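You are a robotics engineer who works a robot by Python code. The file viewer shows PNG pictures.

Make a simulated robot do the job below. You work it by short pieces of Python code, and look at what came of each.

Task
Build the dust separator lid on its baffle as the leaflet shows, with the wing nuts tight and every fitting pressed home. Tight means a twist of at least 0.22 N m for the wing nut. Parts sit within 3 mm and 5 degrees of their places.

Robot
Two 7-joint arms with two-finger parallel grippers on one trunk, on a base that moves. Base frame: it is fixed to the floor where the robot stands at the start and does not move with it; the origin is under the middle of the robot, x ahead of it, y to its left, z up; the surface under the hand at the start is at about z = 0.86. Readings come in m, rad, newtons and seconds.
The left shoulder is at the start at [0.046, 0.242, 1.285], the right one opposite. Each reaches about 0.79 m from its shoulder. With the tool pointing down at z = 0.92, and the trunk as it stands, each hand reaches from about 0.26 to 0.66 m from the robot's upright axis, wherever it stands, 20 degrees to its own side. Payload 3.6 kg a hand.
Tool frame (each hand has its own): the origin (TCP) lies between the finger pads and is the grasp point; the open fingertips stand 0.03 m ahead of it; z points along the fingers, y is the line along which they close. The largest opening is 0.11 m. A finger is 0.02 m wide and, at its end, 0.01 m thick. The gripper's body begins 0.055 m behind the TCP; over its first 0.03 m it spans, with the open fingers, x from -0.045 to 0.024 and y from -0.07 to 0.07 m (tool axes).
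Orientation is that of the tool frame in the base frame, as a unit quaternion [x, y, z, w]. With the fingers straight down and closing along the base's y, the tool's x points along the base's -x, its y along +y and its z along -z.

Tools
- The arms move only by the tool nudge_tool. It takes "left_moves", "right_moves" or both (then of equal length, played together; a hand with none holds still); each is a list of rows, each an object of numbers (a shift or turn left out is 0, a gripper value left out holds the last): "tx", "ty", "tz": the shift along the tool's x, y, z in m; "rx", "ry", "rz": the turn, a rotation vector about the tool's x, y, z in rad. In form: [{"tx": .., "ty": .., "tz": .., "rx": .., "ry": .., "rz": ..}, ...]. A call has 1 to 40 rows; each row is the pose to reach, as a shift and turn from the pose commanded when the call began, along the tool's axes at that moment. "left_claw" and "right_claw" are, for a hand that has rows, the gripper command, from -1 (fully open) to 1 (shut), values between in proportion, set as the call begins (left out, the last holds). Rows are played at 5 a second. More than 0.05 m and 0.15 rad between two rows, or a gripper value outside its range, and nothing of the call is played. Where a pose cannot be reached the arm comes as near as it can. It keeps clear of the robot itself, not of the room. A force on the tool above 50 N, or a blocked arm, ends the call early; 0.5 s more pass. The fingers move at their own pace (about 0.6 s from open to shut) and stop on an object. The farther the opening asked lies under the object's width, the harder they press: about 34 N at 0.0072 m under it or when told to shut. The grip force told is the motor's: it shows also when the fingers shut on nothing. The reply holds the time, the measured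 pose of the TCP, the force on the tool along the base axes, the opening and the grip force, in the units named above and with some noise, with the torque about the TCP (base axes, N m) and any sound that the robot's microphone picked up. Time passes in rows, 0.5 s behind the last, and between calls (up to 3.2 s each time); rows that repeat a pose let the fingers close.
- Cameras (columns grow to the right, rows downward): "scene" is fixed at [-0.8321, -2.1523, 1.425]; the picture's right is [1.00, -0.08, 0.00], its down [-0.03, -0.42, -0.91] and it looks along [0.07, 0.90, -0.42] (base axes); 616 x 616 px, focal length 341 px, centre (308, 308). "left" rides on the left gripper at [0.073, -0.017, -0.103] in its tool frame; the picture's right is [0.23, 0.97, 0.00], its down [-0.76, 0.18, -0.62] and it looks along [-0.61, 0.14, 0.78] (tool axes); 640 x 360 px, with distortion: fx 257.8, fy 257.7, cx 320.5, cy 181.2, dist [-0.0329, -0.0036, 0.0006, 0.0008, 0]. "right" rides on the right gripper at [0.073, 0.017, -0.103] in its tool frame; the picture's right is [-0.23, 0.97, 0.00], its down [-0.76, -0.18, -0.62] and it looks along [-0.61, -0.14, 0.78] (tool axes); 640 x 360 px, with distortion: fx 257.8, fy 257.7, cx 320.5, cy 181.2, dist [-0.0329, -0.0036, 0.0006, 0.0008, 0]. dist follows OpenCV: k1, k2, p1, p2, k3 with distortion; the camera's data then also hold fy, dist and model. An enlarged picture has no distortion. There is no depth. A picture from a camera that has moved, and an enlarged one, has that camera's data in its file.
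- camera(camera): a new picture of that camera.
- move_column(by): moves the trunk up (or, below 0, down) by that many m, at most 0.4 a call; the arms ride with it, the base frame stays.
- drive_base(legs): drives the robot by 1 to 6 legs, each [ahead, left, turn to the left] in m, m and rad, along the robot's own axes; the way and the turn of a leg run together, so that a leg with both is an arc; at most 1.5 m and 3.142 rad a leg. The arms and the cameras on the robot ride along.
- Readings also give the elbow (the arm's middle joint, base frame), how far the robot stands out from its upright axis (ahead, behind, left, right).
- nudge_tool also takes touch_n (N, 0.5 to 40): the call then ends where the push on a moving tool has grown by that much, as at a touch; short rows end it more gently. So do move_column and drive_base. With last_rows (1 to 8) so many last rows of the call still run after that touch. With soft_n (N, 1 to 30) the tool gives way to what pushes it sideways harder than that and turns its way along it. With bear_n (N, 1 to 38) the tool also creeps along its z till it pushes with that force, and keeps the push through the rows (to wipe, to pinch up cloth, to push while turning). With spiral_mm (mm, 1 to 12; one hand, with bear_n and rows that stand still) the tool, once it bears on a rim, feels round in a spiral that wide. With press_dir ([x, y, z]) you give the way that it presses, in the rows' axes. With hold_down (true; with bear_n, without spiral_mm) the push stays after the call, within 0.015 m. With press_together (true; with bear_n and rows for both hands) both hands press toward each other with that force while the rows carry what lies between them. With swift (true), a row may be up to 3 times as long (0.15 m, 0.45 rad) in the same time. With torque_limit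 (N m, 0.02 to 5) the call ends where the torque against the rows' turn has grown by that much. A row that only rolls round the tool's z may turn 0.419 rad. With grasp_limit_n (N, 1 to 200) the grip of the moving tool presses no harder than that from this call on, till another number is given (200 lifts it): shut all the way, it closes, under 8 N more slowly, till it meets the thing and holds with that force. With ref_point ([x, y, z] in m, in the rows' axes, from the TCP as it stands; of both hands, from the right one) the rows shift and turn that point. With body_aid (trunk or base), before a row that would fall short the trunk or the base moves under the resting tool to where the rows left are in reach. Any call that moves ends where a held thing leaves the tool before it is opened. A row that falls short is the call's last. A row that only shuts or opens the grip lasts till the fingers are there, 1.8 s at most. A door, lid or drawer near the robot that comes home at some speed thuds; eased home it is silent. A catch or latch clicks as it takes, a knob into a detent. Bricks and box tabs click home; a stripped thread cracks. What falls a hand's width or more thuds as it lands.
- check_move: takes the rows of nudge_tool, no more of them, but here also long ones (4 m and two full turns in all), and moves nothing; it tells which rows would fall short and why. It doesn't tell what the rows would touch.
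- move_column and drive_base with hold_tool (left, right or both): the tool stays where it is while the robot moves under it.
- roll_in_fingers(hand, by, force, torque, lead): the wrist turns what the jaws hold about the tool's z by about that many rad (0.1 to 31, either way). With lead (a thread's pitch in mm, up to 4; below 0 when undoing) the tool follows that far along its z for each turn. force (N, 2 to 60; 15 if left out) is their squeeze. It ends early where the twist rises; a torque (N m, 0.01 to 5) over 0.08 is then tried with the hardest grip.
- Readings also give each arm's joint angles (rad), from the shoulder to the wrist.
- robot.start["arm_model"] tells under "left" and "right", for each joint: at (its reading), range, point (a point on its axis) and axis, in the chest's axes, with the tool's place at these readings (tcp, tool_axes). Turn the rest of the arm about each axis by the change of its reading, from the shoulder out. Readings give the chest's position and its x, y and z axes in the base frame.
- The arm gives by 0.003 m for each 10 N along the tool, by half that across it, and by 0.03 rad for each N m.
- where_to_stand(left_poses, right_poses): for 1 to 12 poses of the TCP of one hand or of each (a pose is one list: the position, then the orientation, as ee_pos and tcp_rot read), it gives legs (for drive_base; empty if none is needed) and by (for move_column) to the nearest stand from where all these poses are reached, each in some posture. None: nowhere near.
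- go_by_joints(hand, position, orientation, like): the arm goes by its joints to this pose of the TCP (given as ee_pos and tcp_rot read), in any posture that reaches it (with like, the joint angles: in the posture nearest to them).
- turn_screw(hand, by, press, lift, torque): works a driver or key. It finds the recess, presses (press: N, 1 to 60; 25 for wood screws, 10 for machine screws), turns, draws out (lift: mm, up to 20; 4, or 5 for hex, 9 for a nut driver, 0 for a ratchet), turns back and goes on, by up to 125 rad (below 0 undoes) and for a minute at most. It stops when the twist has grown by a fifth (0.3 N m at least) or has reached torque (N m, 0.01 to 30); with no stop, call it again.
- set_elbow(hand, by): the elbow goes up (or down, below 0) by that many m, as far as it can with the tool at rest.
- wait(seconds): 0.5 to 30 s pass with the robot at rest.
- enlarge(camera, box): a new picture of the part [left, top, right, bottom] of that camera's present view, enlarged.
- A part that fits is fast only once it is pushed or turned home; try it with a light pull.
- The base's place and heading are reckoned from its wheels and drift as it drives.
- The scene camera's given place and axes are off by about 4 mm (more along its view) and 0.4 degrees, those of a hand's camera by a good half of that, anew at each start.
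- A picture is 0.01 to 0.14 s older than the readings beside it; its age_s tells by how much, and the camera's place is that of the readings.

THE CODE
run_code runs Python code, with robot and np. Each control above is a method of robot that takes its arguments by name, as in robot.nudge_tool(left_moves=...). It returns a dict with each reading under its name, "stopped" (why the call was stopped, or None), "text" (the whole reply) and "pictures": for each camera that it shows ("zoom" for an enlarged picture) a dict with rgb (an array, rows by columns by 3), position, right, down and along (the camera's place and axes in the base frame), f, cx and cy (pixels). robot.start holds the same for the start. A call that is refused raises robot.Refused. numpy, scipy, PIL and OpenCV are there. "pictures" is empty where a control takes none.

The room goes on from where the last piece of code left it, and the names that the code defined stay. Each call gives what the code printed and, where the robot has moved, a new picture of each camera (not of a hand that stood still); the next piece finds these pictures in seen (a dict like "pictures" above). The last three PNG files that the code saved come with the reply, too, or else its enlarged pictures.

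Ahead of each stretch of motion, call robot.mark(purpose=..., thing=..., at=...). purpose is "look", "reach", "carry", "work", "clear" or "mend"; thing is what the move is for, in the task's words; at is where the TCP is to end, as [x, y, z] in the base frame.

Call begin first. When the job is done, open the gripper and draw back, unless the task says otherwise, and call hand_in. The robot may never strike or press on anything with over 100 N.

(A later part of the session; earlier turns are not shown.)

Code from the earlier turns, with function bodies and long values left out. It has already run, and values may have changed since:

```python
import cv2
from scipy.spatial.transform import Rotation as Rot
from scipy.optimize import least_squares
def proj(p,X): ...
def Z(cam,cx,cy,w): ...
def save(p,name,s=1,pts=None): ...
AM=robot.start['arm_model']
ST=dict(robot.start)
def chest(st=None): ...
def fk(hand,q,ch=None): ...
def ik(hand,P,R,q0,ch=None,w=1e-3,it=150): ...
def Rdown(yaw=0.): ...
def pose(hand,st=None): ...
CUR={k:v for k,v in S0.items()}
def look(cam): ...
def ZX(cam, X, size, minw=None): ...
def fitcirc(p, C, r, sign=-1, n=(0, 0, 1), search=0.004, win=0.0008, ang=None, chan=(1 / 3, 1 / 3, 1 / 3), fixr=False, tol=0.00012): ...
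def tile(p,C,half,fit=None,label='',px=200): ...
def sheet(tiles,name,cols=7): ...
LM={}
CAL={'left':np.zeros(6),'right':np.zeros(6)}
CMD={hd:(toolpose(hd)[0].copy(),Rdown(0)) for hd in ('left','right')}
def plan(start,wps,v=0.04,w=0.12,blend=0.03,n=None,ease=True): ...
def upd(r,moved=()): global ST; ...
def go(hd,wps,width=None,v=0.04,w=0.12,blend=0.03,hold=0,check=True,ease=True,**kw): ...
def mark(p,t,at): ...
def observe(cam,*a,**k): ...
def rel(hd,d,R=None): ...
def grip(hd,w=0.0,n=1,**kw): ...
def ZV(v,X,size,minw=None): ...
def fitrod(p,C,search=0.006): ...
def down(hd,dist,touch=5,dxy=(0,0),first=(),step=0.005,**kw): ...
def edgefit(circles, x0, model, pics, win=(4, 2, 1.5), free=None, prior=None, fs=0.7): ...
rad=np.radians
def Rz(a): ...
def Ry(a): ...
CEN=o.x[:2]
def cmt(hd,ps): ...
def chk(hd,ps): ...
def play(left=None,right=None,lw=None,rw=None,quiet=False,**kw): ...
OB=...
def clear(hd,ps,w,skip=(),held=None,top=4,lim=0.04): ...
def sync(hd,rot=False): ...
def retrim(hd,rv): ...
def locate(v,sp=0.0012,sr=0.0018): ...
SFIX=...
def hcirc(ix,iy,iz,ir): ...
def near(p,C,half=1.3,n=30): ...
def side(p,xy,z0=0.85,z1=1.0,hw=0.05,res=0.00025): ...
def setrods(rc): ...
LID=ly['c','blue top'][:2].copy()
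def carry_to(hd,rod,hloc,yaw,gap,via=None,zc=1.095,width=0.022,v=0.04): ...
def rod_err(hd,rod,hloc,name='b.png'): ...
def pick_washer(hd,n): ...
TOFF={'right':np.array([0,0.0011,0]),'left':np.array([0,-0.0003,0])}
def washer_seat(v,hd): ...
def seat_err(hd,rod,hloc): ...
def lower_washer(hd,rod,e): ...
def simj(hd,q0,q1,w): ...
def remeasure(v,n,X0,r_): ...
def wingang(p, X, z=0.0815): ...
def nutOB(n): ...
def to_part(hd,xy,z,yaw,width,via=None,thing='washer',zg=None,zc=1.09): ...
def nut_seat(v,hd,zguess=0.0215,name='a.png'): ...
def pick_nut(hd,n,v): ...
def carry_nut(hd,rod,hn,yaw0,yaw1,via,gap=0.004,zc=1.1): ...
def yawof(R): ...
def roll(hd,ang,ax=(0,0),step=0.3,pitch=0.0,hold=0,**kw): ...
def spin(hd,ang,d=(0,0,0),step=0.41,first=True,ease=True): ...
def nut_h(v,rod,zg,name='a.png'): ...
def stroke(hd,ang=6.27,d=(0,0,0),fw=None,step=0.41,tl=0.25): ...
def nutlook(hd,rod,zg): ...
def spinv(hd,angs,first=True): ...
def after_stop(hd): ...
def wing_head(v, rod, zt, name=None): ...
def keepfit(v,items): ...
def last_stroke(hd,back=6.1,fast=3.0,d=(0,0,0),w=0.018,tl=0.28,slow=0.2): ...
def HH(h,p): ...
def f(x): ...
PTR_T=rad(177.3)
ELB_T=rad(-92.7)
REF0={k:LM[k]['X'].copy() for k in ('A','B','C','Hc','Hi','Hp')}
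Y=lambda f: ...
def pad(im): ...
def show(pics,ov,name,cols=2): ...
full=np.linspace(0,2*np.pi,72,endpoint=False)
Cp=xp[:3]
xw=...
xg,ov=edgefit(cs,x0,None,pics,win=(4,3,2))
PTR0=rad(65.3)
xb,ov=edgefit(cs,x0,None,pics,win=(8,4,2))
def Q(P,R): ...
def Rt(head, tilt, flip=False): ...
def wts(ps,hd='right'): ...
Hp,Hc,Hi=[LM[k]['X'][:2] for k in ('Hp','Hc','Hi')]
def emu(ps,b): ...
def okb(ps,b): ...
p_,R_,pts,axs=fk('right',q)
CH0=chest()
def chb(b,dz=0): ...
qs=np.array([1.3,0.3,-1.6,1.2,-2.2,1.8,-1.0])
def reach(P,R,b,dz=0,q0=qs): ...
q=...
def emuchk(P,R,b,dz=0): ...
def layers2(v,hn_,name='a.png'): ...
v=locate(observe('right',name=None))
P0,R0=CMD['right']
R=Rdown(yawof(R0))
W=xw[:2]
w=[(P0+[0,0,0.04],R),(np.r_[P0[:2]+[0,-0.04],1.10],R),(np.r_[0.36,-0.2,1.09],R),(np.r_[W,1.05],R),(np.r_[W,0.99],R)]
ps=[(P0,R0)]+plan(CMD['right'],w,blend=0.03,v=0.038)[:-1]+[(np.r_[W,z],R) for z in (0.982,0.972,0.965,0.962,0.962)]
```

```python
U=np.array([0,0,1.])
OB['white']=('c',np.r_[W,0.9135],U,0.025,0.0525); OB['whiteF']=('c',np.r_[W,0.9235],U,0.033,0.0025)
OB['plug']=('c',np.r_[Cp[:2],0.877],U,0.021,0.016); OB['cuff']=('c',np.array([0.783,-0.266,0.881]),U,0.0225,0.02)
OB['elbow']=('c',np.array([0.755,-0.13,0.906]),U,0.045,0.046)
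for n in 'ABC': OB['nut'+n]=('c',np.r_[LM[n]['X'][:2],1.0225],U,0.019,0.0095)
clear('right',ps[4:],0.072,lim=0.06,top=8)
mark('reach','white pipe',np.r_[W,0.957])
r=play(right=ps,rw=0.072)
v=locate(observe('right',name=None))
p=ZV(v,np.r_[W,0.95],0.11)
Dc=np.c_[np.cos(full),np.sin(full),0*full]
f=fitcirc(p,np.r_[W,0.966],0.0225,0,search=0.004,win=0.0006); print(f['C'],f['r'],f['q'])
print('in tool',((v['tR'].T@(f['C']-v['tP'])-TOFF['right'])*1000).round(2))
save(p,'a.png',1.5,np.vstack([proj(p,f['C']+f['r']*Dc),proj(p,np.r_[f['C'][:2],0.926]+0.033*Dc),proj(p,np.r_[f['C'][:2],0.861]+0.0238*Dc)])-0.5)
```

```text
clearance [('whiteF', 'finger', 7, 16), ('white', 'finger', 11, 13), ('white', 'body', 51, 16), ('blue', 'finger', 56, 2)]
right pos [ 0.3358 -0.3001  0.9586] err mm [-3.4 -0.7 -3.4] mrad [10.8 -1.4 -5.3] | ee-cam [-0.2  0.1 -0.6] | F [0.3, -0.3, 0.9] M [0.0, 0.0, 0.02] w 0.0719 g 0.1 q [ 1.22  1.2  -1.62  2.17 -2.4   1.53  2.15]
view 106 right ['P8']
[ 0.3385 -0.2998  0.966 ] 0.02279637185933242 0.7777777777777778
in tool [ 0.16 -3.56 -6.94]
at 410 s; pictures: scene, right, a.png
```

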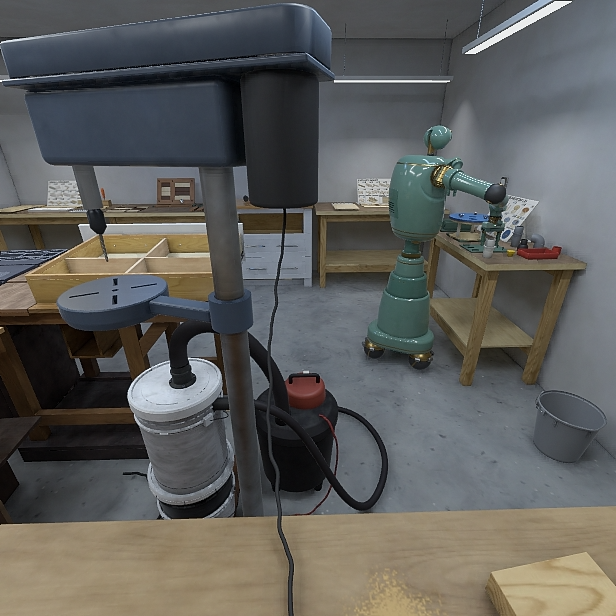

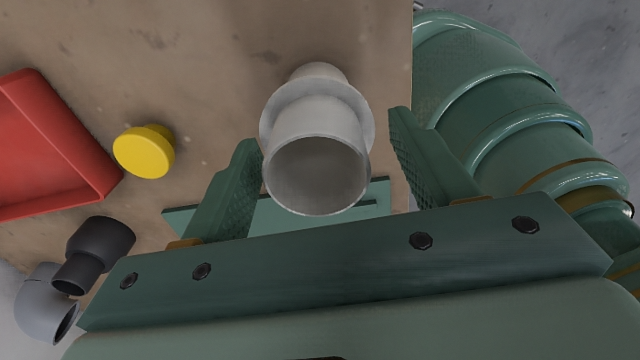

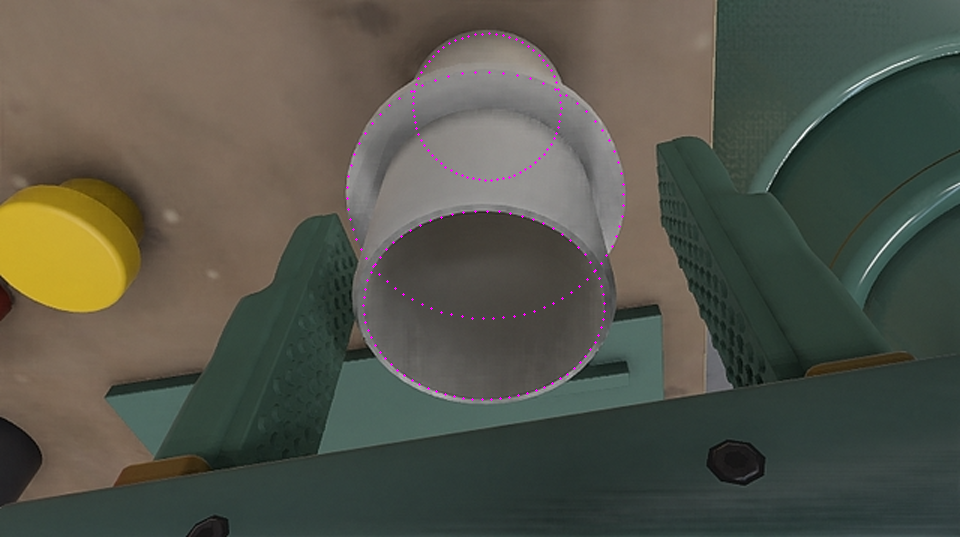

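```python
F106=keepfit(v,[('plug',Cp,0.08),('elbow',(0.755,-0.13,0.91),0.15),('black',np.r_[xb[:2],0.90],0.12)])
def centre(hd,v,X,dz=0,k=0.8,tilt=True,R=None):
    e=np.array(X)-(v['tP']+v['tR']@TOFF[hd]); P,R0=CMD[hd]; R=R0 if R is None else R
    if tilt:
        rv=(Rot.from_matrix(v['tR']@R0.T).as_rotvec()+Rot.from_matrix(v['ee'][1]@R0.T).as_rotvec())/2; rv[2]=0; retrim(hd,rv*700)
    return (P+[k*e[0],k*e[1],dz],R)
tg=centre('right',v,f['C'],dz=-0.0005)
play(right=[tg],quiet=True)
grip('right',0.0,n=2,grasp_limit_n=200)
def pipe_fit(v,C,zt,zf,zb,rb=0.0238,name='a.png',win=(8,4,2),size=0.11):
    # top rim (inner), flange edge and lower end of a held pipe: centre of the top, and tilt
    p=ZV(v,np.r_[C[:2],zt-0.02],size); a0=np.arctan2(*(v['cp']-C)[[1,0]])
    def cf(dz,r):
        def g(x):
            F=Rot.from_rotvec([x[3],x[4],0]).as_matrix(); return x[:3]+F[:,2]*dz,F[:,0],F[:,1],r
        return g
    x0=np.r_[C[:2],zt,0,0]
    x,ov=edgefit([(cf(0,0.0225),a0+np.linspace(-1.2,1.2,30),[0]),(cf(zf-zt,0.033),a0+np.r_[np.linspace(-1.15,-0.75,8),np.linspace(-0.7,0.7,14),np.linspace(0.75,1.15,8)],[0]),(cf(0,0.0238),a0+np.pi+np.linspace(-0.9,0.9,24),[0]),(cf(zb-zt,rb),a0+np.linspace(-0.7,0.7,20),[0])],x0,None,[p],win=win,prior=np.array([0.01,0.01,0.003,0.03,0.03]))
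    if name: save(p,name,1.5,ov[0]-0.5)
    ax=Rot.from_rotvec([x[3],x[4],0]).as_matrix()[:,2]
    t=v['tR'].T@(x[:3]-v['tP']); a=v['tR'].T@(-ax); print('top in tool mm',(t*1000).round(2),'axis in tool',(a*1000).round(0),'world tilt',(x[3:]*1000).round(0)); return t,a
v=locate(observe('right',name=None))
ht,ha=pipe_fit(v,f['C'],0.966,0.926,0.861)
```

```text
right pos [ 0.3385 -0.3007  0.9589] err mm [-3.5 -1.1 -2.6] mrad [-1.3  2.1 -7.5] | ee-cam [ 1.2  1.6 -0.8] | F [-0.4, 1.2, 1.3] M [-0.02, 0.02, 0.04] w 0.0489 g 34.3 q [ 1.22  1.19 -1.62  2.16 -2.41  1.55  2.15]
view 107 right ['P8']
n 97 inl 0.89 med 0.22
top in tool mm [ 0.3   0.95 -5.99] axis in tool [  11.    3. 1000.] world tilt [-12.   5.]
at 411 s; pictures: scene, right, a.png
```

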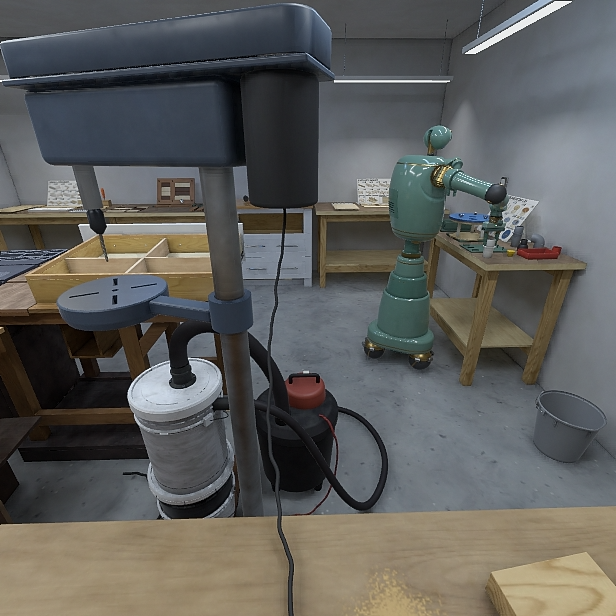

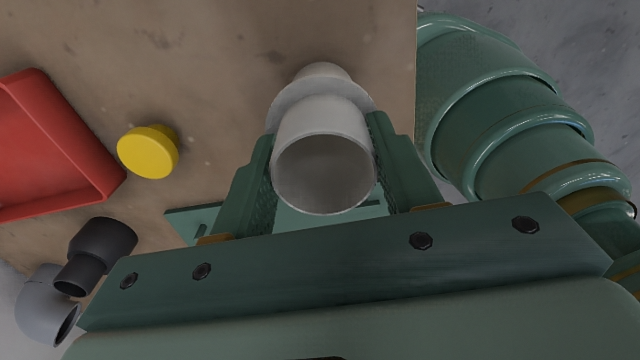

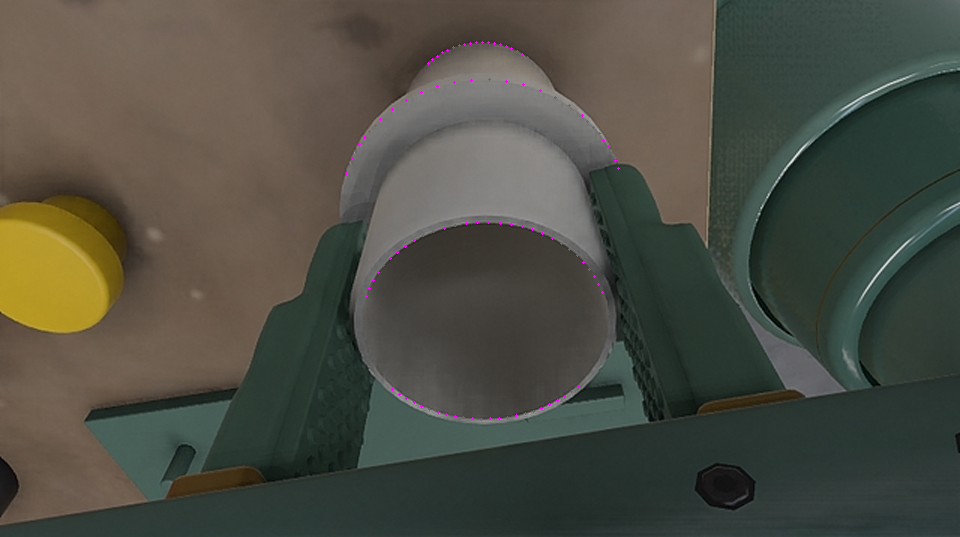

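```python
OB.pop('white'); OB.pop('whiteF')
mark('carry','white pipe',np.r_[Hc,1.05])
go('right',[rel('right',(0,0,0.19))],v=0.04,quiet=True)
th=1.05; M=np.array([[np.sin(th),-(1-np.cos(th))],[1-np.cos(th),np.sin(th)]])/th; al=np.linalg.solve(M,[0.01,-0.125]); print(al)
before={hd:pose(hd) for hd in ('left','right')}
r=robot.drive_base(legs=[[float(al[0]),float(al[1]),th]]); upd(r); print(r['text'])
```

```text
[-0.0566 -0.1185]
time_s: 416.2
left_ee_pos: [-0.1483, 0.4208, 1.1469]
left_tcp_rot: [-0.691, 0.723, 0.0, 0.001]
left_wrist_force: [0.3, 0.2, -0.5]
left_moment: [0.02, -0.02, -0.05]
left_width: 0.0397
left_finger_force: 0.1
left_joint angles: [2.162, 1.302, -2.042, 1.922, -2.04, 1.89, -2.704]
left_elbow: [-0.3919, 0.2644, 1.3373]
right_ee_pos: [0.4334, 0.0302, 1.1469]
right_tcp_rot: [0.969, -0.249, 0.001, -0.002]
right_wrist_force: [0.4, -0.2, -0.3]
right_moment: [-0.03, 0.01, -0.01]
right_width: 0.0489
right_finger_force: 33.6
right_joint angles: [1.669, 1.258, -1.44, 2.288, -2.164, 2.075, 1.906]
right_elbow: [0.5567, -0.2322, 1.3018]
trunk travel left (down, up): [-0.409, 0.354]
robot x, y, heading: [0.0118, -0.1244, 1.07]
stands out: [0.449, 0.321, 0.605, 0.596]
chest position: [0.0207, -0.102, 1.2956]
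chest axes: [[0.479, 0.8752, -0.0683], [-0.8772, 0.4801, 0.0004], [0.0331, 0.0597, 0.9977]]
at 416 s; pictures: scene, right, left
```

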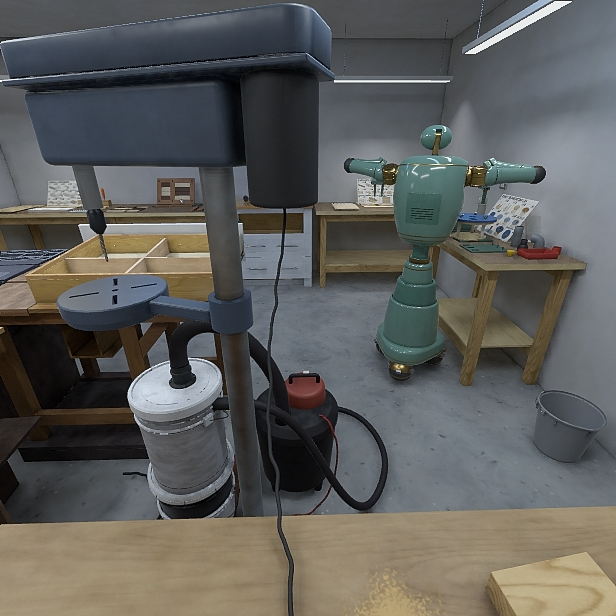

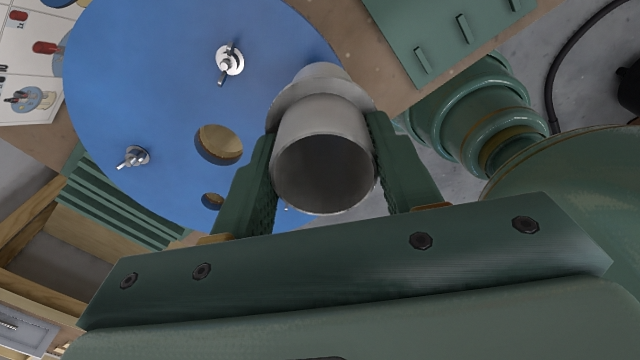

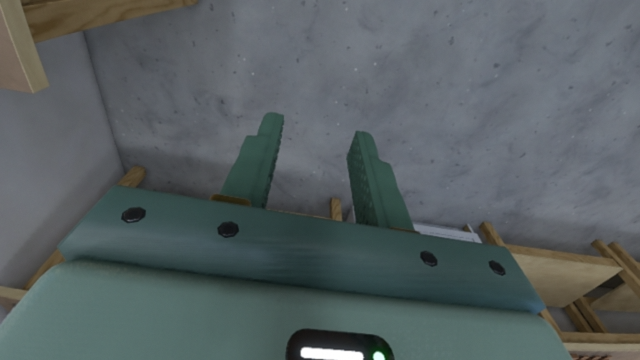

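```python
for hd in ('left','right'): sync(hd,rot=True); CMD[hd]=(CMD[hd][0],Rdown(yawof(CMD[hd][1])))
pk=look('right'); tl=[]; meas={}
for n in ('B','C','Hc','Hp'):
    X=LM[n]['X']; p=ZX('right',X,0.06 if n in 'BC' else 0.09)
    f=fitrod(p,X,0.009) if n in 'BC' else fitcirc(p,X,0.0256 if n=='Hc' else 0.0156,0,search=0.01,fixr=True)
    tl.append(tile(p,X,0.02 if n in 'BC' else 0.04,f,n,300))
    if f: meas[n]=f['C']; print(n,((f['C']-X)*1000).round(1),round(f['q'],2))
sheet(tl,'a.png',4)
```

```text
B [-1.8  2.8  0. ] 0.97
C [-2.8  6.4  0. ] 0.92
Hc [-3.5  3.4  0. ] 0.39
Hp [-4.5  5.4  0. ] 0.43
at 416 s; pictures: a.png
```

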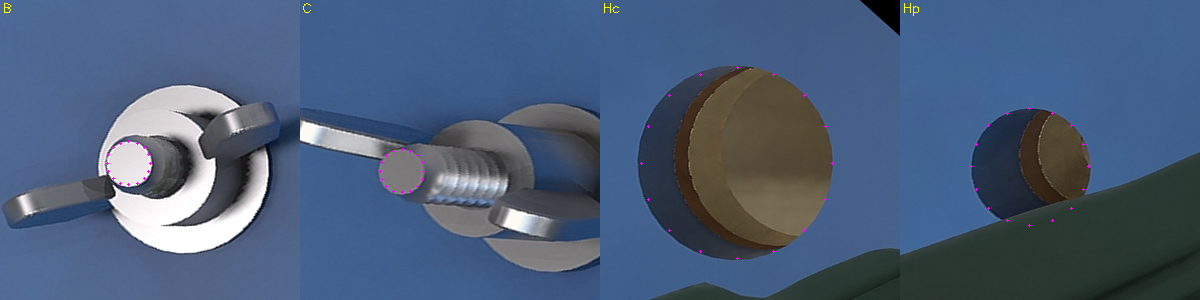

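```python
for n in ('P1','P2'): LM[n]['on']=True
v=observe('right',search=0.008,name='a.png')
def regfit(v):
    ns=list(v['ob']); X=np.array([LM[n]['X'] for n in ns]); O=np.array([v['ob'][n] for n in ns]); c0=LM['Hc']['X']*[1,1,0]
    def f(y):
        d=y[3:]; e=CAL[v['cam']]+d; pos=v['pos']+v['R']@e[:3]; R=v['R']@Rot.from_rotvec(e[3:]).as_matrix()
        Y=(X-c0)@Rz(y[2]).T+c0+[y[0],y[1],0]; cc=(Y-pos)@R
        e2=(cc[:,:2]/cc[:,2:]-O)*cc[:,2:]*(cc[:,2:]/np.linalg.norm(cc,axis=1,keepdims=True))/0.00025
        return np.r_[(e2/(1+(e2**2).sum(1,keepdims=True)/9)**0.35).ravel(),d[:3]/0.0012,d[3:]/0.0018]
    o=least_squares(f,np.zeros(9),x_scale=1e-3); print(ns,(o.x*1000).round(1),f(o.x).round(1)); return o.x[:3],c0
y,c0=regfit(v)
```

```text
view 108 right ['B', 'C', 'P1', 'Hc', 'Hp']
['B', 'C', 'P1', 'Hc', 'Hp'] [-4.1  2.4 10.6 -0.   0.3 -0.3  0.6  1.   0.8] [-0.2  0.5  0.5  0.1  0.7 -0.1 -0.7 -0.3 -0.2 -0.1 -0.   0.2 -0.3  0.3  0.6  0.4]
at 416 s; pictures: a.png
```

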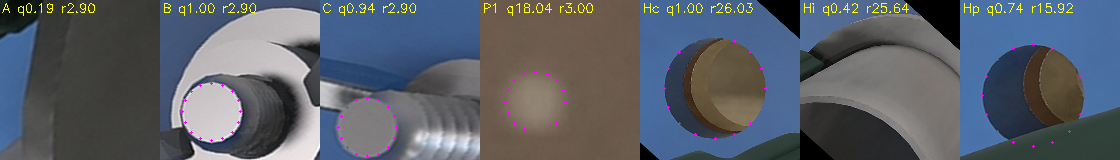

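```python
DR=Rz(y[2]); DT=c0+[y[0],y[1],0]-DR@c0; DTH=y[2]
def mv(X):
    X=np.array(X,float); return (DR@np.r_[X,0]+DT)[:2] if len(X)==2 else DR@X+DT
def mvp(p):
    q=dict(p); q['position']=mv(p['position'])
    for k in ('right','down','along'): q[k]=DR@np.array(p[k])
    return q
for n in LM: LM[n]['X']=mv(LM[n]['X'])
for n,o in list(OB.items()): OB[n]=(o[0],mv(o[1]),DR@o[2])+tuple(o[3:])
REF0={k:mv(X) for k,X in REF0.items()}; LID=mv(LID); CEN=mv(CEN)
PTR0+=DTH; PTR_T+=DTH; ELB_T+=DTH
PLUG=mv(Cp); GREY=mv(xg[:3]); BLACK=mv(xb[:3]); CUFF=mv([0.783,-0.266,0.901]); ELB=mv([0.765,-0.137,0.861])
Hp,Hc,Hi=[LM[k]['X'][:2] for k in ('Hp','Hc','Hi')]
v=locate(v); ht,ha=pipe_fit(v,v['tP']+v['tR']@[0.0003,0.001,-0.007],v['tP'][2]+0.007,v['tP'][2]-0.033,v['tP'][2]-0.098,rb=0.0246)
hb=ht+ha*0.105; print(hb*1000)
CMD['right']=(v['tP'].copy(),CMD['right'][1])
R=CMD['right'][1]; tg=np.r_[Hc,1.011+0.0055]-R@hb
ps=plan(CMD['right'],[(np.r_[tg[:2],1.143],R),(tg,R)],v=0.03,blend=0.025); ps+=[ps[-1]]
assert chk('right',ps); play(right=ps)
v=locate(observe('right',name=None,skip=('Hc',)))
ht,ha=pipe_fit(v,v['tP']+v['tR']@ht,(v['tP']+v['tR']@ht)[2],(v['tP']+v['tR']@ht)[2]-0.04,(v['tP']+v['tR']@ht)[2]-0.105,rb=0.0246,name=None)
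hb=ht+ha*0.105; B_=v['tP']+v['tR']@hb; e=LM['Hc']['X']-B_; print('hole - pipe end',(e*1000).round(2))
p=ZV(v,np.r_[Hc,1.02],0.07); save(p,'b.png',1.5,np.vstack([proj(p,LM['Hc']['X']+0.0256*Dc),proj(p,B_+0.0246*Dc[::2])])-0.5)
```

```text
n 105 inl 0.92 med 0.38
top in tool mm [ 0.2   0.99 -5.77] axis in tool [   5.    1. 1000.] world tilt [-3. -3.]
[ 0.7008  1.1139 99.2267]
right pos [0.4585 0.1573 1.1154] err mm [ 1.6 -0.3 -0.3] mrad [ 1.1 -1.  -1.1] | ee-cam [-0.4  0.1 -0.4] | F [-0.3, -0.5, -0.9] M [0.0, 0.02, -0.02] w 0.0489 g 33.7 q [ 1.6   0.9  -1.48  1.81 -2.24  2.    1.82]
view 109 right ['C', 'Hi']
n 102 inl 0.86 med 0.29
top in tool mm [ 0.57  1.   -6.37] axis in tool [  19.    9. 1000.] world tilt [-15. -13.]
hole - pipe end [-2.11  1.46 -6.28]
at 418 s; pictures: scene, right, a.png, b.png
```

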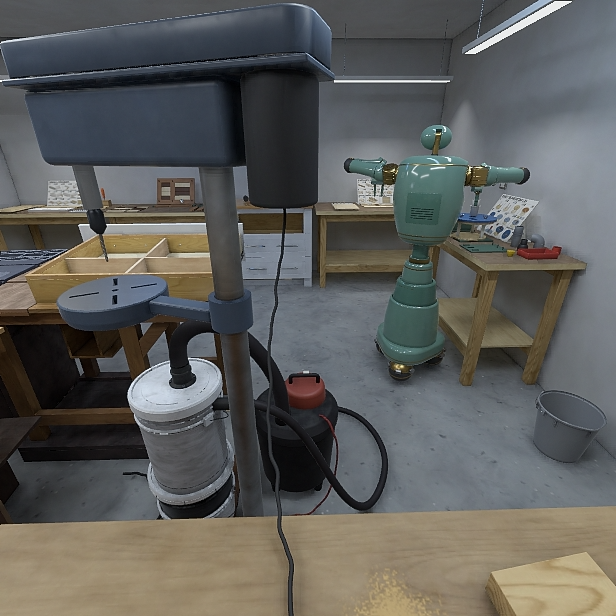

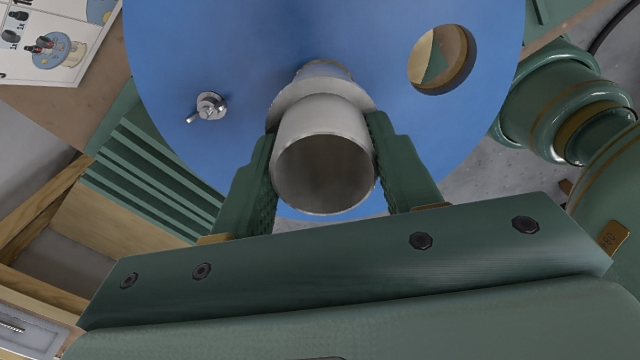

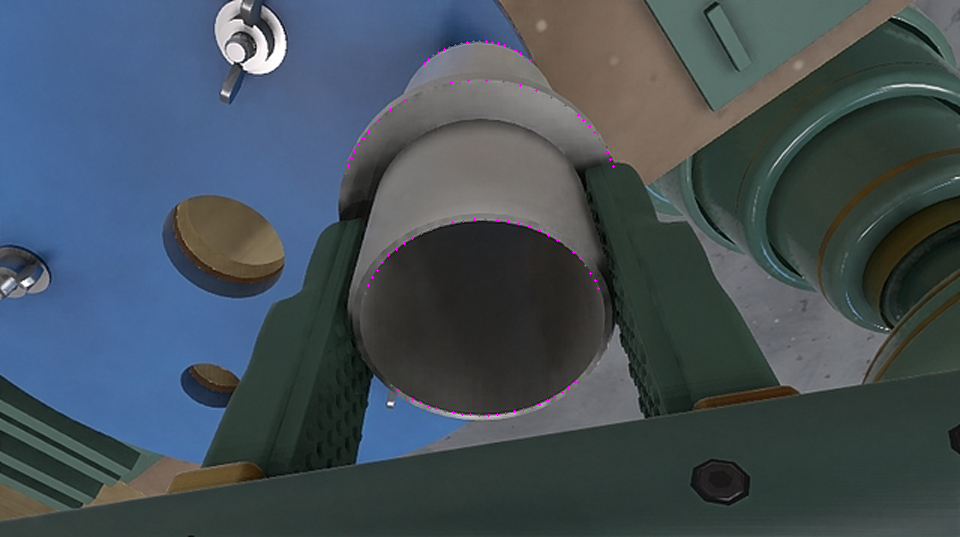

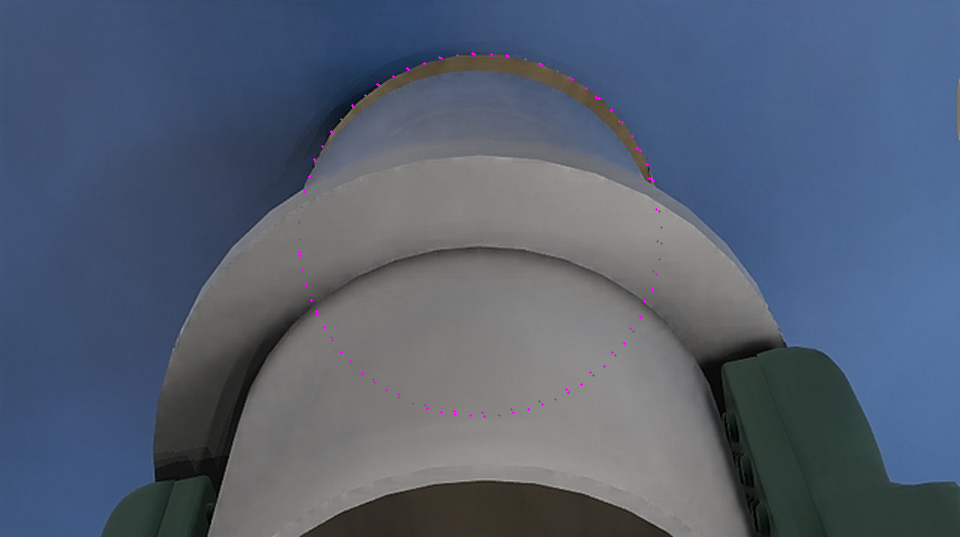

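```python
ht=np.array([0.2,0.99,-5.8])/1000; hb=np.array([0.7,1.11,99.2])/1000
def endcheck(v,hb,X,rh,rb,name='b.png',size=0.05):
    B_=v['tP']+v['tR']@hb; e=X-B_; print('target - held end',(e*1000).round(2),'tool tilt',(v['tR'][:2,2]*1000).round(1))
    d=v['cp']-X; d[2]=0; d/=np.linalg.norm(d)
    p=ZV(v,X+d*rh*0.5,size); im=p['rgb'].copy(); im=cv2.resize(im,None,fx=1.5,fy=1.5,interpolation=cv2.INTER_CUBIC)
    for pts,c in ((proj(p,X+rh*Dc),(255,0,255)),(proj(p,B_+rb*Dc),(0,255,0))):
        for u,w_ in pts: cv2.circle(im,(int(round(u*1.5-.5)),int(round(w_*1.5-.5))),1,c,-1)
    save(im,name); return e
e=endcheck(v,hb,LM['Hc']['X'],0.0256,0.0246)
```

```text
target - held end [-0.89 -0.11 -5.69] tool tilt [0.7 1.3]
at 418 s; pictures: b.png
```

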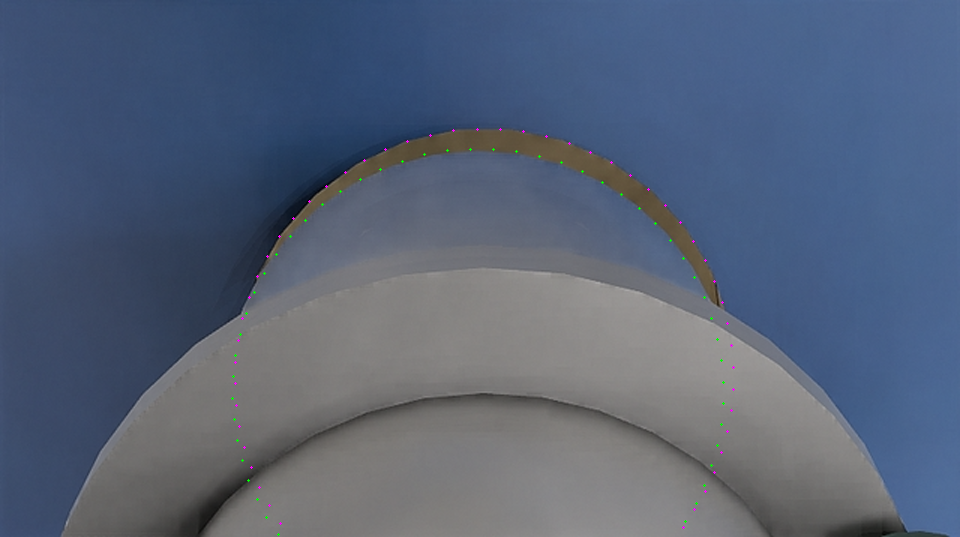

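```python
r=down('right',0.068,touch=8,dxy=(-0.0007,-0.0001),first=(0.002,0.005,0.008,0.011),step=0.005)
v=locate(observe('right',name=None,skip=('Hc',)))
print('flange underside above lid mm',((v['tP']+v['tR']@ht)[2]-0.045-1.011)*1000)
e=endcheck(v,hb,LM['Hc']['X'],0.0256,0.0246,size=0.08)
```

```text
>> ['heard: snap']
right pos [0.4567 0.157  1.048 ] err mm [ 0.6 -0.5  0.3] mrad [-0.4  0.  -0.2] | ee-cam [ 0.2  1.6 -0.8] | F [1.9, 2.6, 0.4] M [-0.01, 0.01, 0.04] w 0.0489 g 33.5 q [ 1.44  0.89 -1.49  1.8  -2.29  1.85  1.89]
view 110 right ['C', 'Hi']
flange underside above lid mm -2.4549537644948938
target - held end [ 0.68 -0.14 62.55] tool tilt [-0.2 -0.2]
at 422 s; pictures: scene, right, b.png
```

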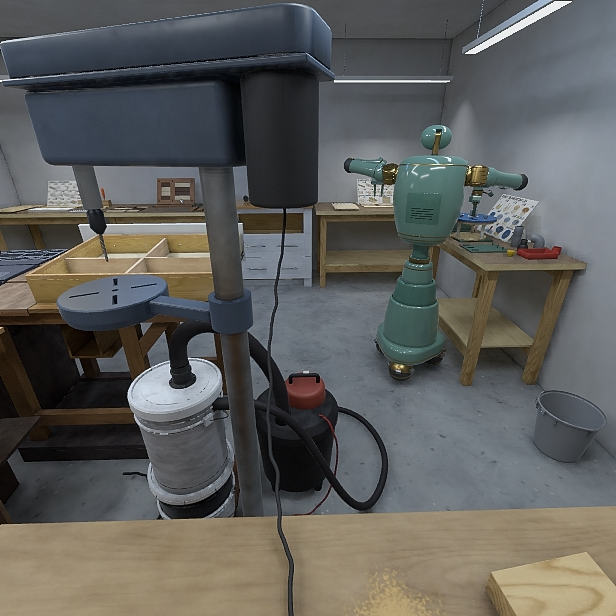

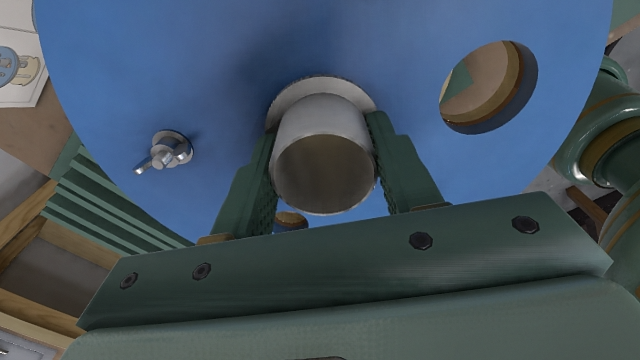

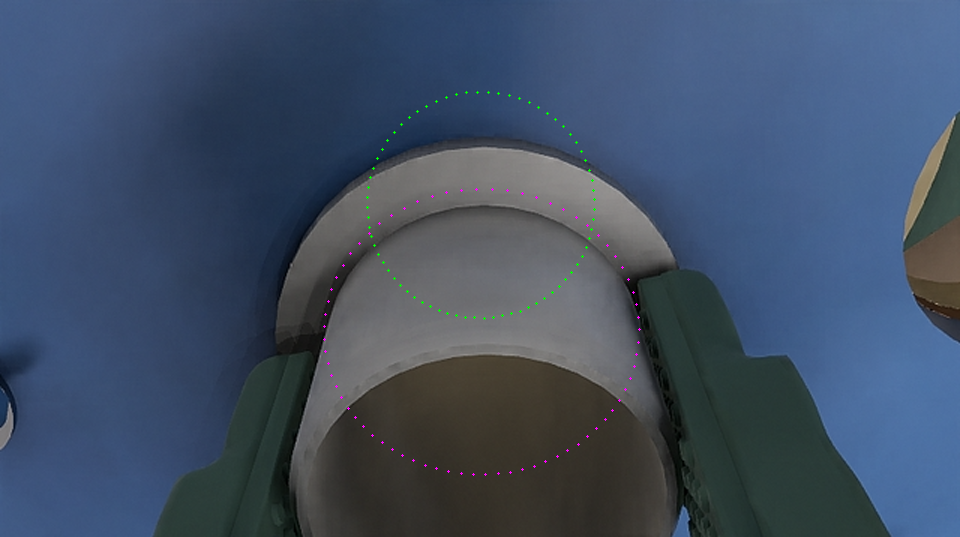

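```python
mark('work','white pipe',CMD['right'][0]+[0,0,-0.001])
def press(hd,n=20,rows_=5):
    z0=pose(hd)[0][2]; r=play(**{hd:[CMD[hd]]*rows_},bear_n=n,quiet=True); print('F',r[hd+'_wrist_force'],r.get(hd+'_mean force'),'sank mm',round((z0-pose(hd)[0][2])*1000,1)); sync(hd); return r
r=press('right',20)
v=locate(observe('right',name=None,skip=('Hc',)))
C=v['tP']+v['tR']@ht
p=ZV(v,np.r_[Hc,1.035],0.09); a0=np.arctan2(*(v['cp']-C)[[1,0]])
x,ov=edgefit([(hcirc(0,1,2,0.0225),a0+np.linspace(-1.2,1.2,30),[0]),(hcirc(0,1,3,0.033),a0+np.linspace(-1.1,1.1,30),[0]),(hcirc(0,1,2,0.0238),a0+np.pi+np.linspace(-0.9,0.9,24),[0])],np.r_[Hc,1.056,1.016],None,[p],win=(6,3,2),prior=np.array([0.001,0.001,0.003,0.003])); print(x,(x[:2]-Hc)*1000)
save(p,'a.png',1.5,ov[0]-0.5)
def scenez(X,w=40):
    look('scene'); Xo=DR.T@(np.array(X)-DT); return mvp({**Z('scene',*proj({**CUR['scene'],**SFIX},Xo)[0],w),**SFIX})
S3=scenez(np.r_[Hc,1.0],45); save(side(S3,Hc,0.93,1.08,0.1),'b.png')
```

```text
F [2.4, -0.5, 18.5] [1.52, 0.66, 15.75] sank mm 0.0
view 111 right ['C', 'Hi']
n 83 inl 0.87 med 0.42
[0.4558 0.1571 1.0531 1.0113] [-1.2076  0.8467]
at 423 s; pictures: scene, a.png, b.png
```

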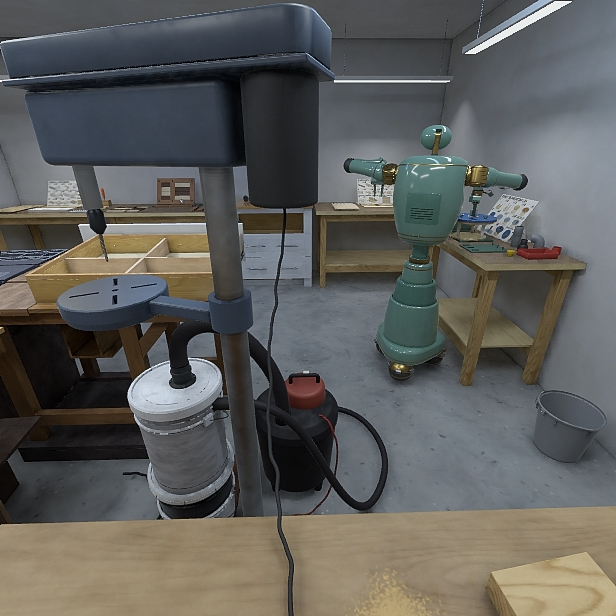

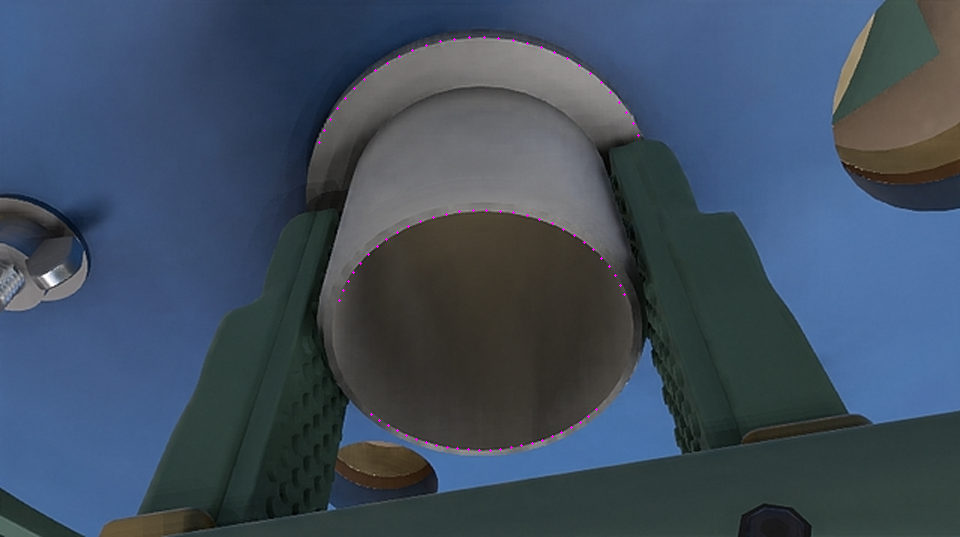

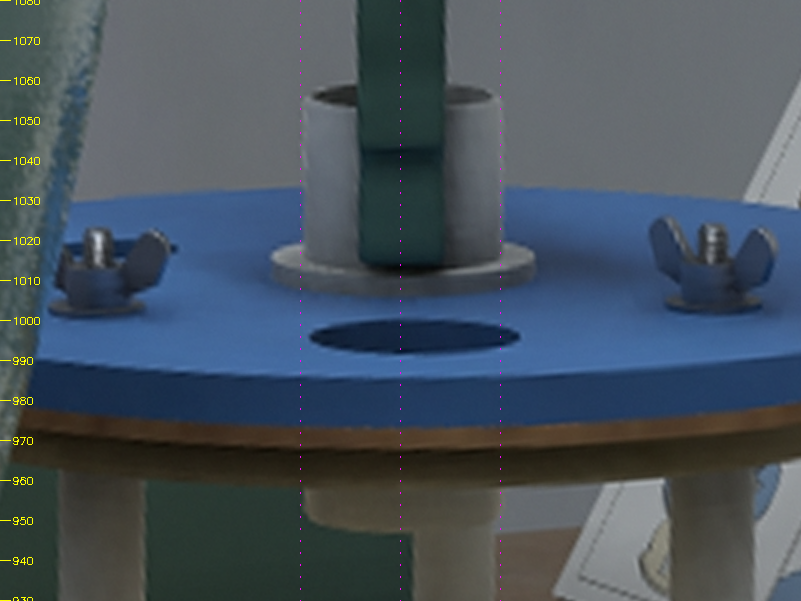

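```python
OB['white']=('c',np.r_[Hc,1.0335],U,0.025,0.0225); OB['whiteF']=('c',np.r_[Hc,1.0135],U,0.033,0.0025); LM['Hc']['on']=False
P0,R0=CMD['right']; R=R0; W=PLUG[:2]
w=[(np.r_[P0[:2],1.105],R),(np.r_[0.475,0.06,1.115],R),(np.r_[0.485,-0.12,1.07],R),(np.r_[W,1.0],R),(np.r_[W,0.945],R)]
ps=[(P0,R0)]+plan(CMD['right'],w,blend=0.025,v=0.038)[:-1]+[(np.r_[W,z],R) for z in (0.936,0.925,0.918,0.916,0.916)]
print(len(ps)); clear('right',ps,0.062,lim=0.05,top=10); print(cmt('right',ps))
ps2=ps[-8:-2:2]+[(np.r_[W,1.1],R),(np.r_[0.47,0,1.13],R),(np.r_[Hp,1.12],R),(np.r_[Hp,1.04],R)]; print(cmt('right',ps2))
```

```text
23
clearance [('whiteF', 'finger', 2, 0), ('white', 'finger', 5, 0), ('blue', 'finger', 7, 0), ('plug', 'finger', 10, 20), ('ply', 'finger', 24, 0), ('bench', 'finger', 25, 21), ('tray', 'finger', 30, 20), ('nutC', 'finger', 30, 0), ('nutB', 'finger', 43, 7), ('rodC', 'finger', 44, 0)]
every row is in reach
right hand would fall short: row 4, 5 (row 4: joint 2 at its end (1 is at the shoulder); short by 0.012 m and 0.0 rad; another posture of the arm reaches the last pose; with body_aid the robot looks for a place from which the rows are in reach)
at 423 s; pictures: scene
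```

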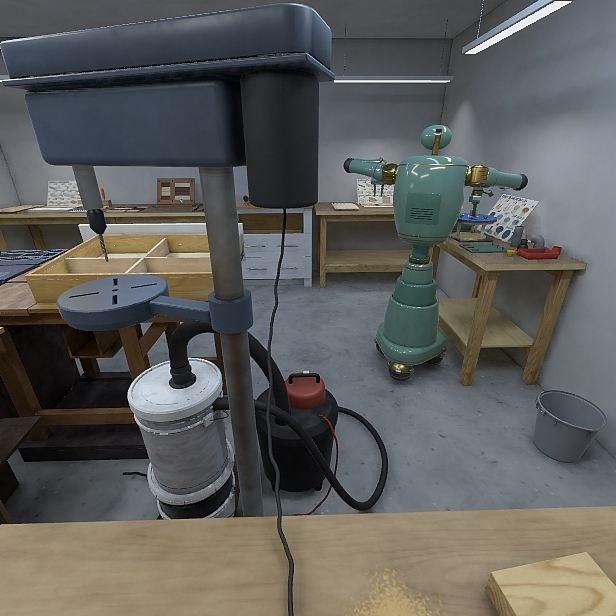

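```python
w=[(np.r_[P0[:2],1.105],R),(np.r_[0.49,0.06,1.115],R),(np.r_[0.52,-0.12,1.06],R),(np.r_[W+[0.005,0.01],0.985],R),(np.r_[W,0.945],R)]
ps=[(P0,R0)]+plan(CMD['right'],w,blend=0.025,v=0.038)[:-1]+[(np.r_[W,z],R) for z in (0.936,0.925,0.918,0.916,0.916)]
clear('right',ps[4:],0.062,lim=0.05,top=10)
back=[(np.r_[W,0.96],R),(np.r_[0.51,-0.2,1.02],R),(np.r_[0.50,-0.08,1.10],R),(np.r_[0.46,0.06,1.125],R),(np.r_[Hp,1.12],R),(np.r_[Hp,1.04],R)]
t=cmt('right',ps+back); print(t)
if t.startswith('every'):
    mark('reach','yellow plug',np.r_[W,0.912])
    r=play(right=ps,rw=0.062)
    v=locate(observe('right',name=None))
    p=ZV(v,PLUG,0.07); x,ov=edgefit([(hcirc(0,1,0.8922,0.0207),near(p,PLUG,1.4,40)+np.pi,[0]),(hcirc(0,1,0.881,0.021),near(p,PLUG,1.0,20),[0])],PLUG[:2],None,[p],win=(20,8,3,2))
    save(p,'a.png',1.5,ov[0]-0.5); print(x,(x-PLUG[:2])*1000)
    print('in tool',((v['tR'].T@(np.r_[x,0.893]-v['tP'])-TOFF['right'])*1000).round(2))
```

```text
clearance [('plug', 'finger', 10, 15), ('bench', 'finger', 25, 16), ('white', 'finger', 28, 0), ('tray', 'finger', 30, 15), ('nutB', 'finger', 42, 3), ('rodB', 'finger', 44, 2), ('blue', 'finger', 47, 4)]
every row is in reach
right pos [ 0.4823 -0.2926  0.9045] err mm [  0.2   0.2 -11.5] mrad [ 0.8 -0.6 -1.4] | ee-cam [1.1 0.  0.8] | F [-0.1, 0.1, -0.2] M [-0.02, 0.01, -0.01] w 0.062 g 0.1 q [ 1.46  2.19 -2.32  2.2  -2.36  0.95  1.5 ]
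view 112 right []
n 59 inl 0.71 med 0.47
[ 0.4835 -0.2921] [1.4486 0.7694]
in tool [ 0.81 -2.13 11.51]
at 429 s; pictures: scene, right, a.png
```

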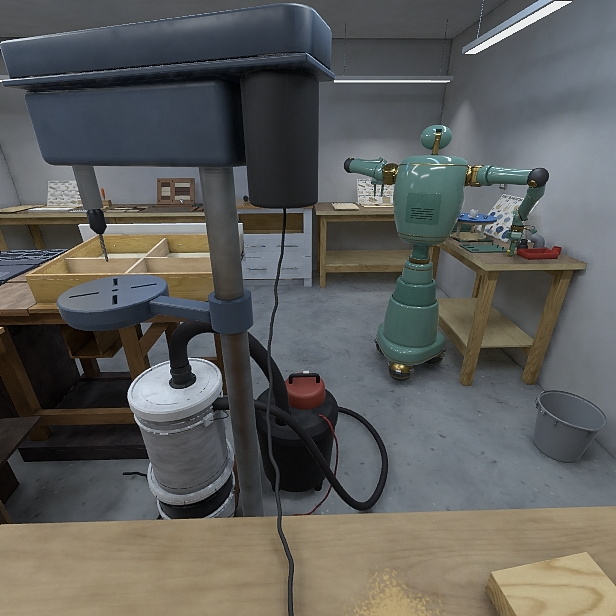

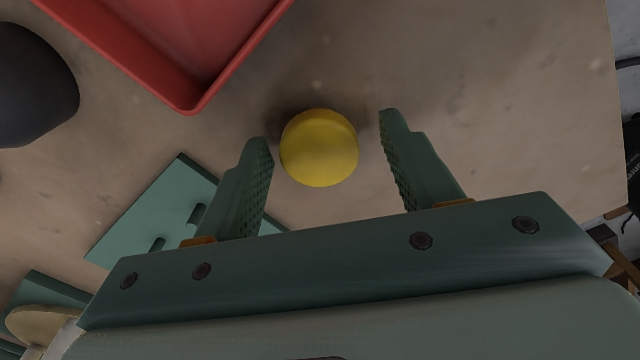

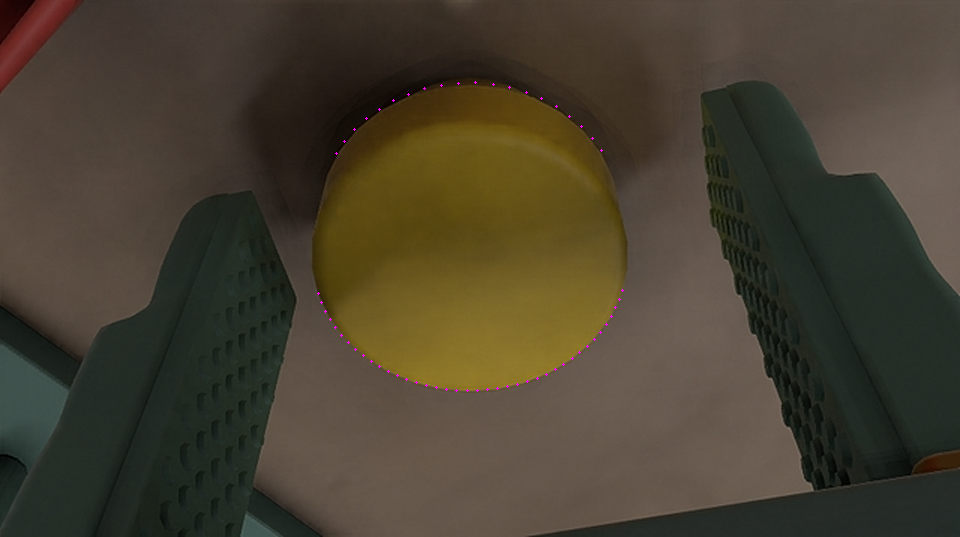

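```python
PLUG=np.r_[x,0.893]; zc=(v['tP'][2]+v['ee'][0][2])/2; CMD['right']=(np.r_[CMD['right'][0][:2],zc],CMD['right'][1])
tg=centre('right',v,PLUG,dz=0.9132-zc,tilt=False)
play(right=[tg],quiet=True); grip('right',0.0,n=2)
v=locate(observe('right',name=None))
def plug_fit(v,C,win=(12,6,3,2),name='a.png'):
    p=ZV(v,C-[0,0,0.008],0.06)
    x,ov=edgefit([(lambda x:(x[:3]-[0,0,0.0008],np.array([1.,0,0]),np.array([0,1.,0]),0.0207),near(p,C,1.1,36)+np.pi,[0]),(lambda x:(x[:3]-[0,0,0.012],np.array([1.,0,0]),np.array([0,1.,0]),0.021),near(p,C,1.0,30),[0])],C,None,[p],win=win,prior=np.array([0.01,0.01,0.0005]))
    save(p,name,1.5,np.vstack([ov[0],proj(p,x-[0,0,0.031]+0.015*Dc[::2])])-0.5); t=v['tR'].T@(x-v['tP']); print('cap top in tool',(t*1000).round(2)); return t
ht=plug_fit(v,PLUG)
```

```text
right pos [ 0.4818 -0.2923  0.9135] err mm [-1.6 -0.5  0.3] mrad [-0.5 -0.5 -0.3] | ee-cam [ 1.   2.  -1.2] | F [0.0, -1.1, 0.9] M [-0.03, -0.02, 0.03] w 0.0405 g 33.9 q [ 1.44  2.21 -2.28  2.22 -2.34  0.96  1.49]
view 113 right ['P8']
n 66 inl 0.98 med 0.22
cap top in tool [ 0.35  1.13 21.42]
at 431 s; pictures: scene, right, a.png
```

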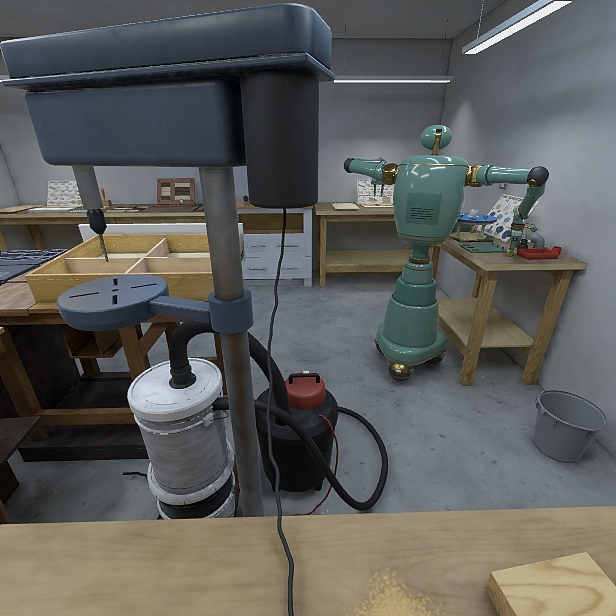

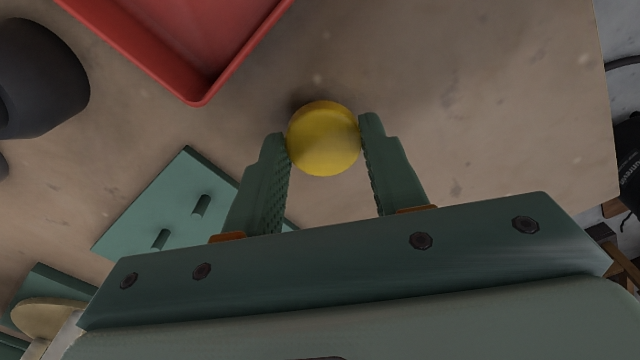

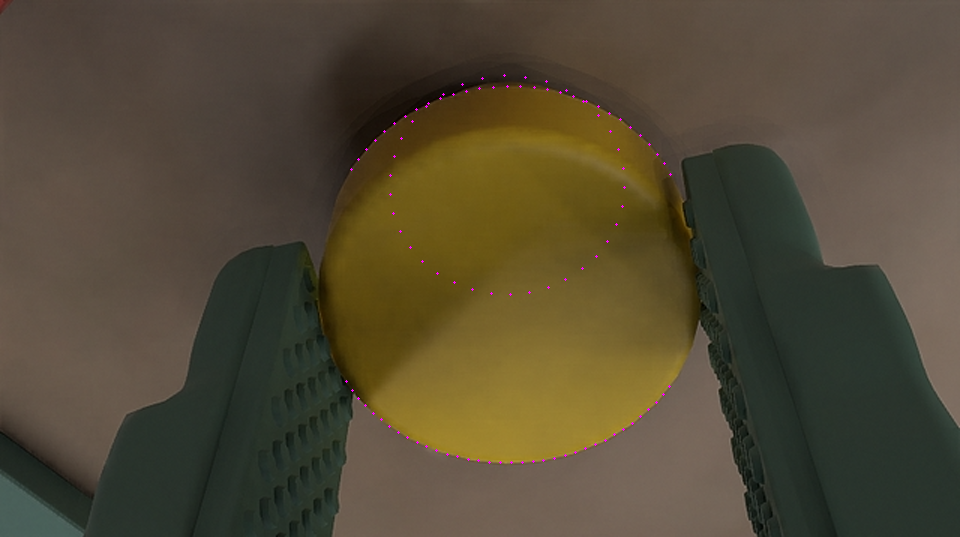

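```python
OB.pop('plug'); hb=ht+[0,0,0.032]
P0,R=CMD['right']; tg=np.r_[Hp,1.011+0.0055]-R@hb
w=[(np.r_[P0[:2],0.96],R),(np.r_[0.51,-0.2,1.02],R),(np.r_[0.50,-0.08,1.10],R),(np.r_[0.46,0.06,1.13],R),(np.r_[tg[:2],1.125],R),(tg,R)]
ps=plan(CMD['right'],w,blend=0.03,v=0.038); ps+=[ps[-1]]*2
held=np.array([[0.021*np.cos(t),0.021*np.sin(t),z] for t in full[::6] for z in (0.033,0.053)])
clear('right',ps[3:],0.041,held=held,top=8); assert chk('right',ps)
mark('carry','yellow plug',tg-[0,0,0.025]); play(right=ps)
v=locate(observe('right',name=None,skip=('Hp',)))
ht2=plug_fit(v,v['tP']+v['tR']@ht,win=(4,2))
e=endcheck(v,hb,LM['Hp']['X'],0.0156,0.015)
```

```text
clearance [('blue', 'held', 6, 16), ('white', 'held', 18, 12), ('ply', 'held', 23, 16), ('blue', 'finger', 29, 16), ('whiteF', 'held', 32, 16), ('whiteF', 'finger', 40, 16), ('white', 'finger', 40, 15)]
right pos [0.412  0.2336 1.0722] err mm [-2.4  2.8  2.3] mrad [-0.  -1.1 -1. ] | ee-cam [-0.  -0.8 -0.5] | F [0.5, -0.6, 0.1] M [-0.03, -0.03, 0.02] w 0.0405 g 33.9 q [ 1.46  0.61 -1.41  1.57 -2.37  1.99  1.86]
view 114 right ['A']
n 65 inl 0.97 med 0.21
cap top in tool [ 0.35  1.14 21.51]
target - held end [ 1.86 -2.27 -7.52] tool tilt [ 1.3 -0.2]
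at 436 s; pictures: scene, right, a.png, b.png
```

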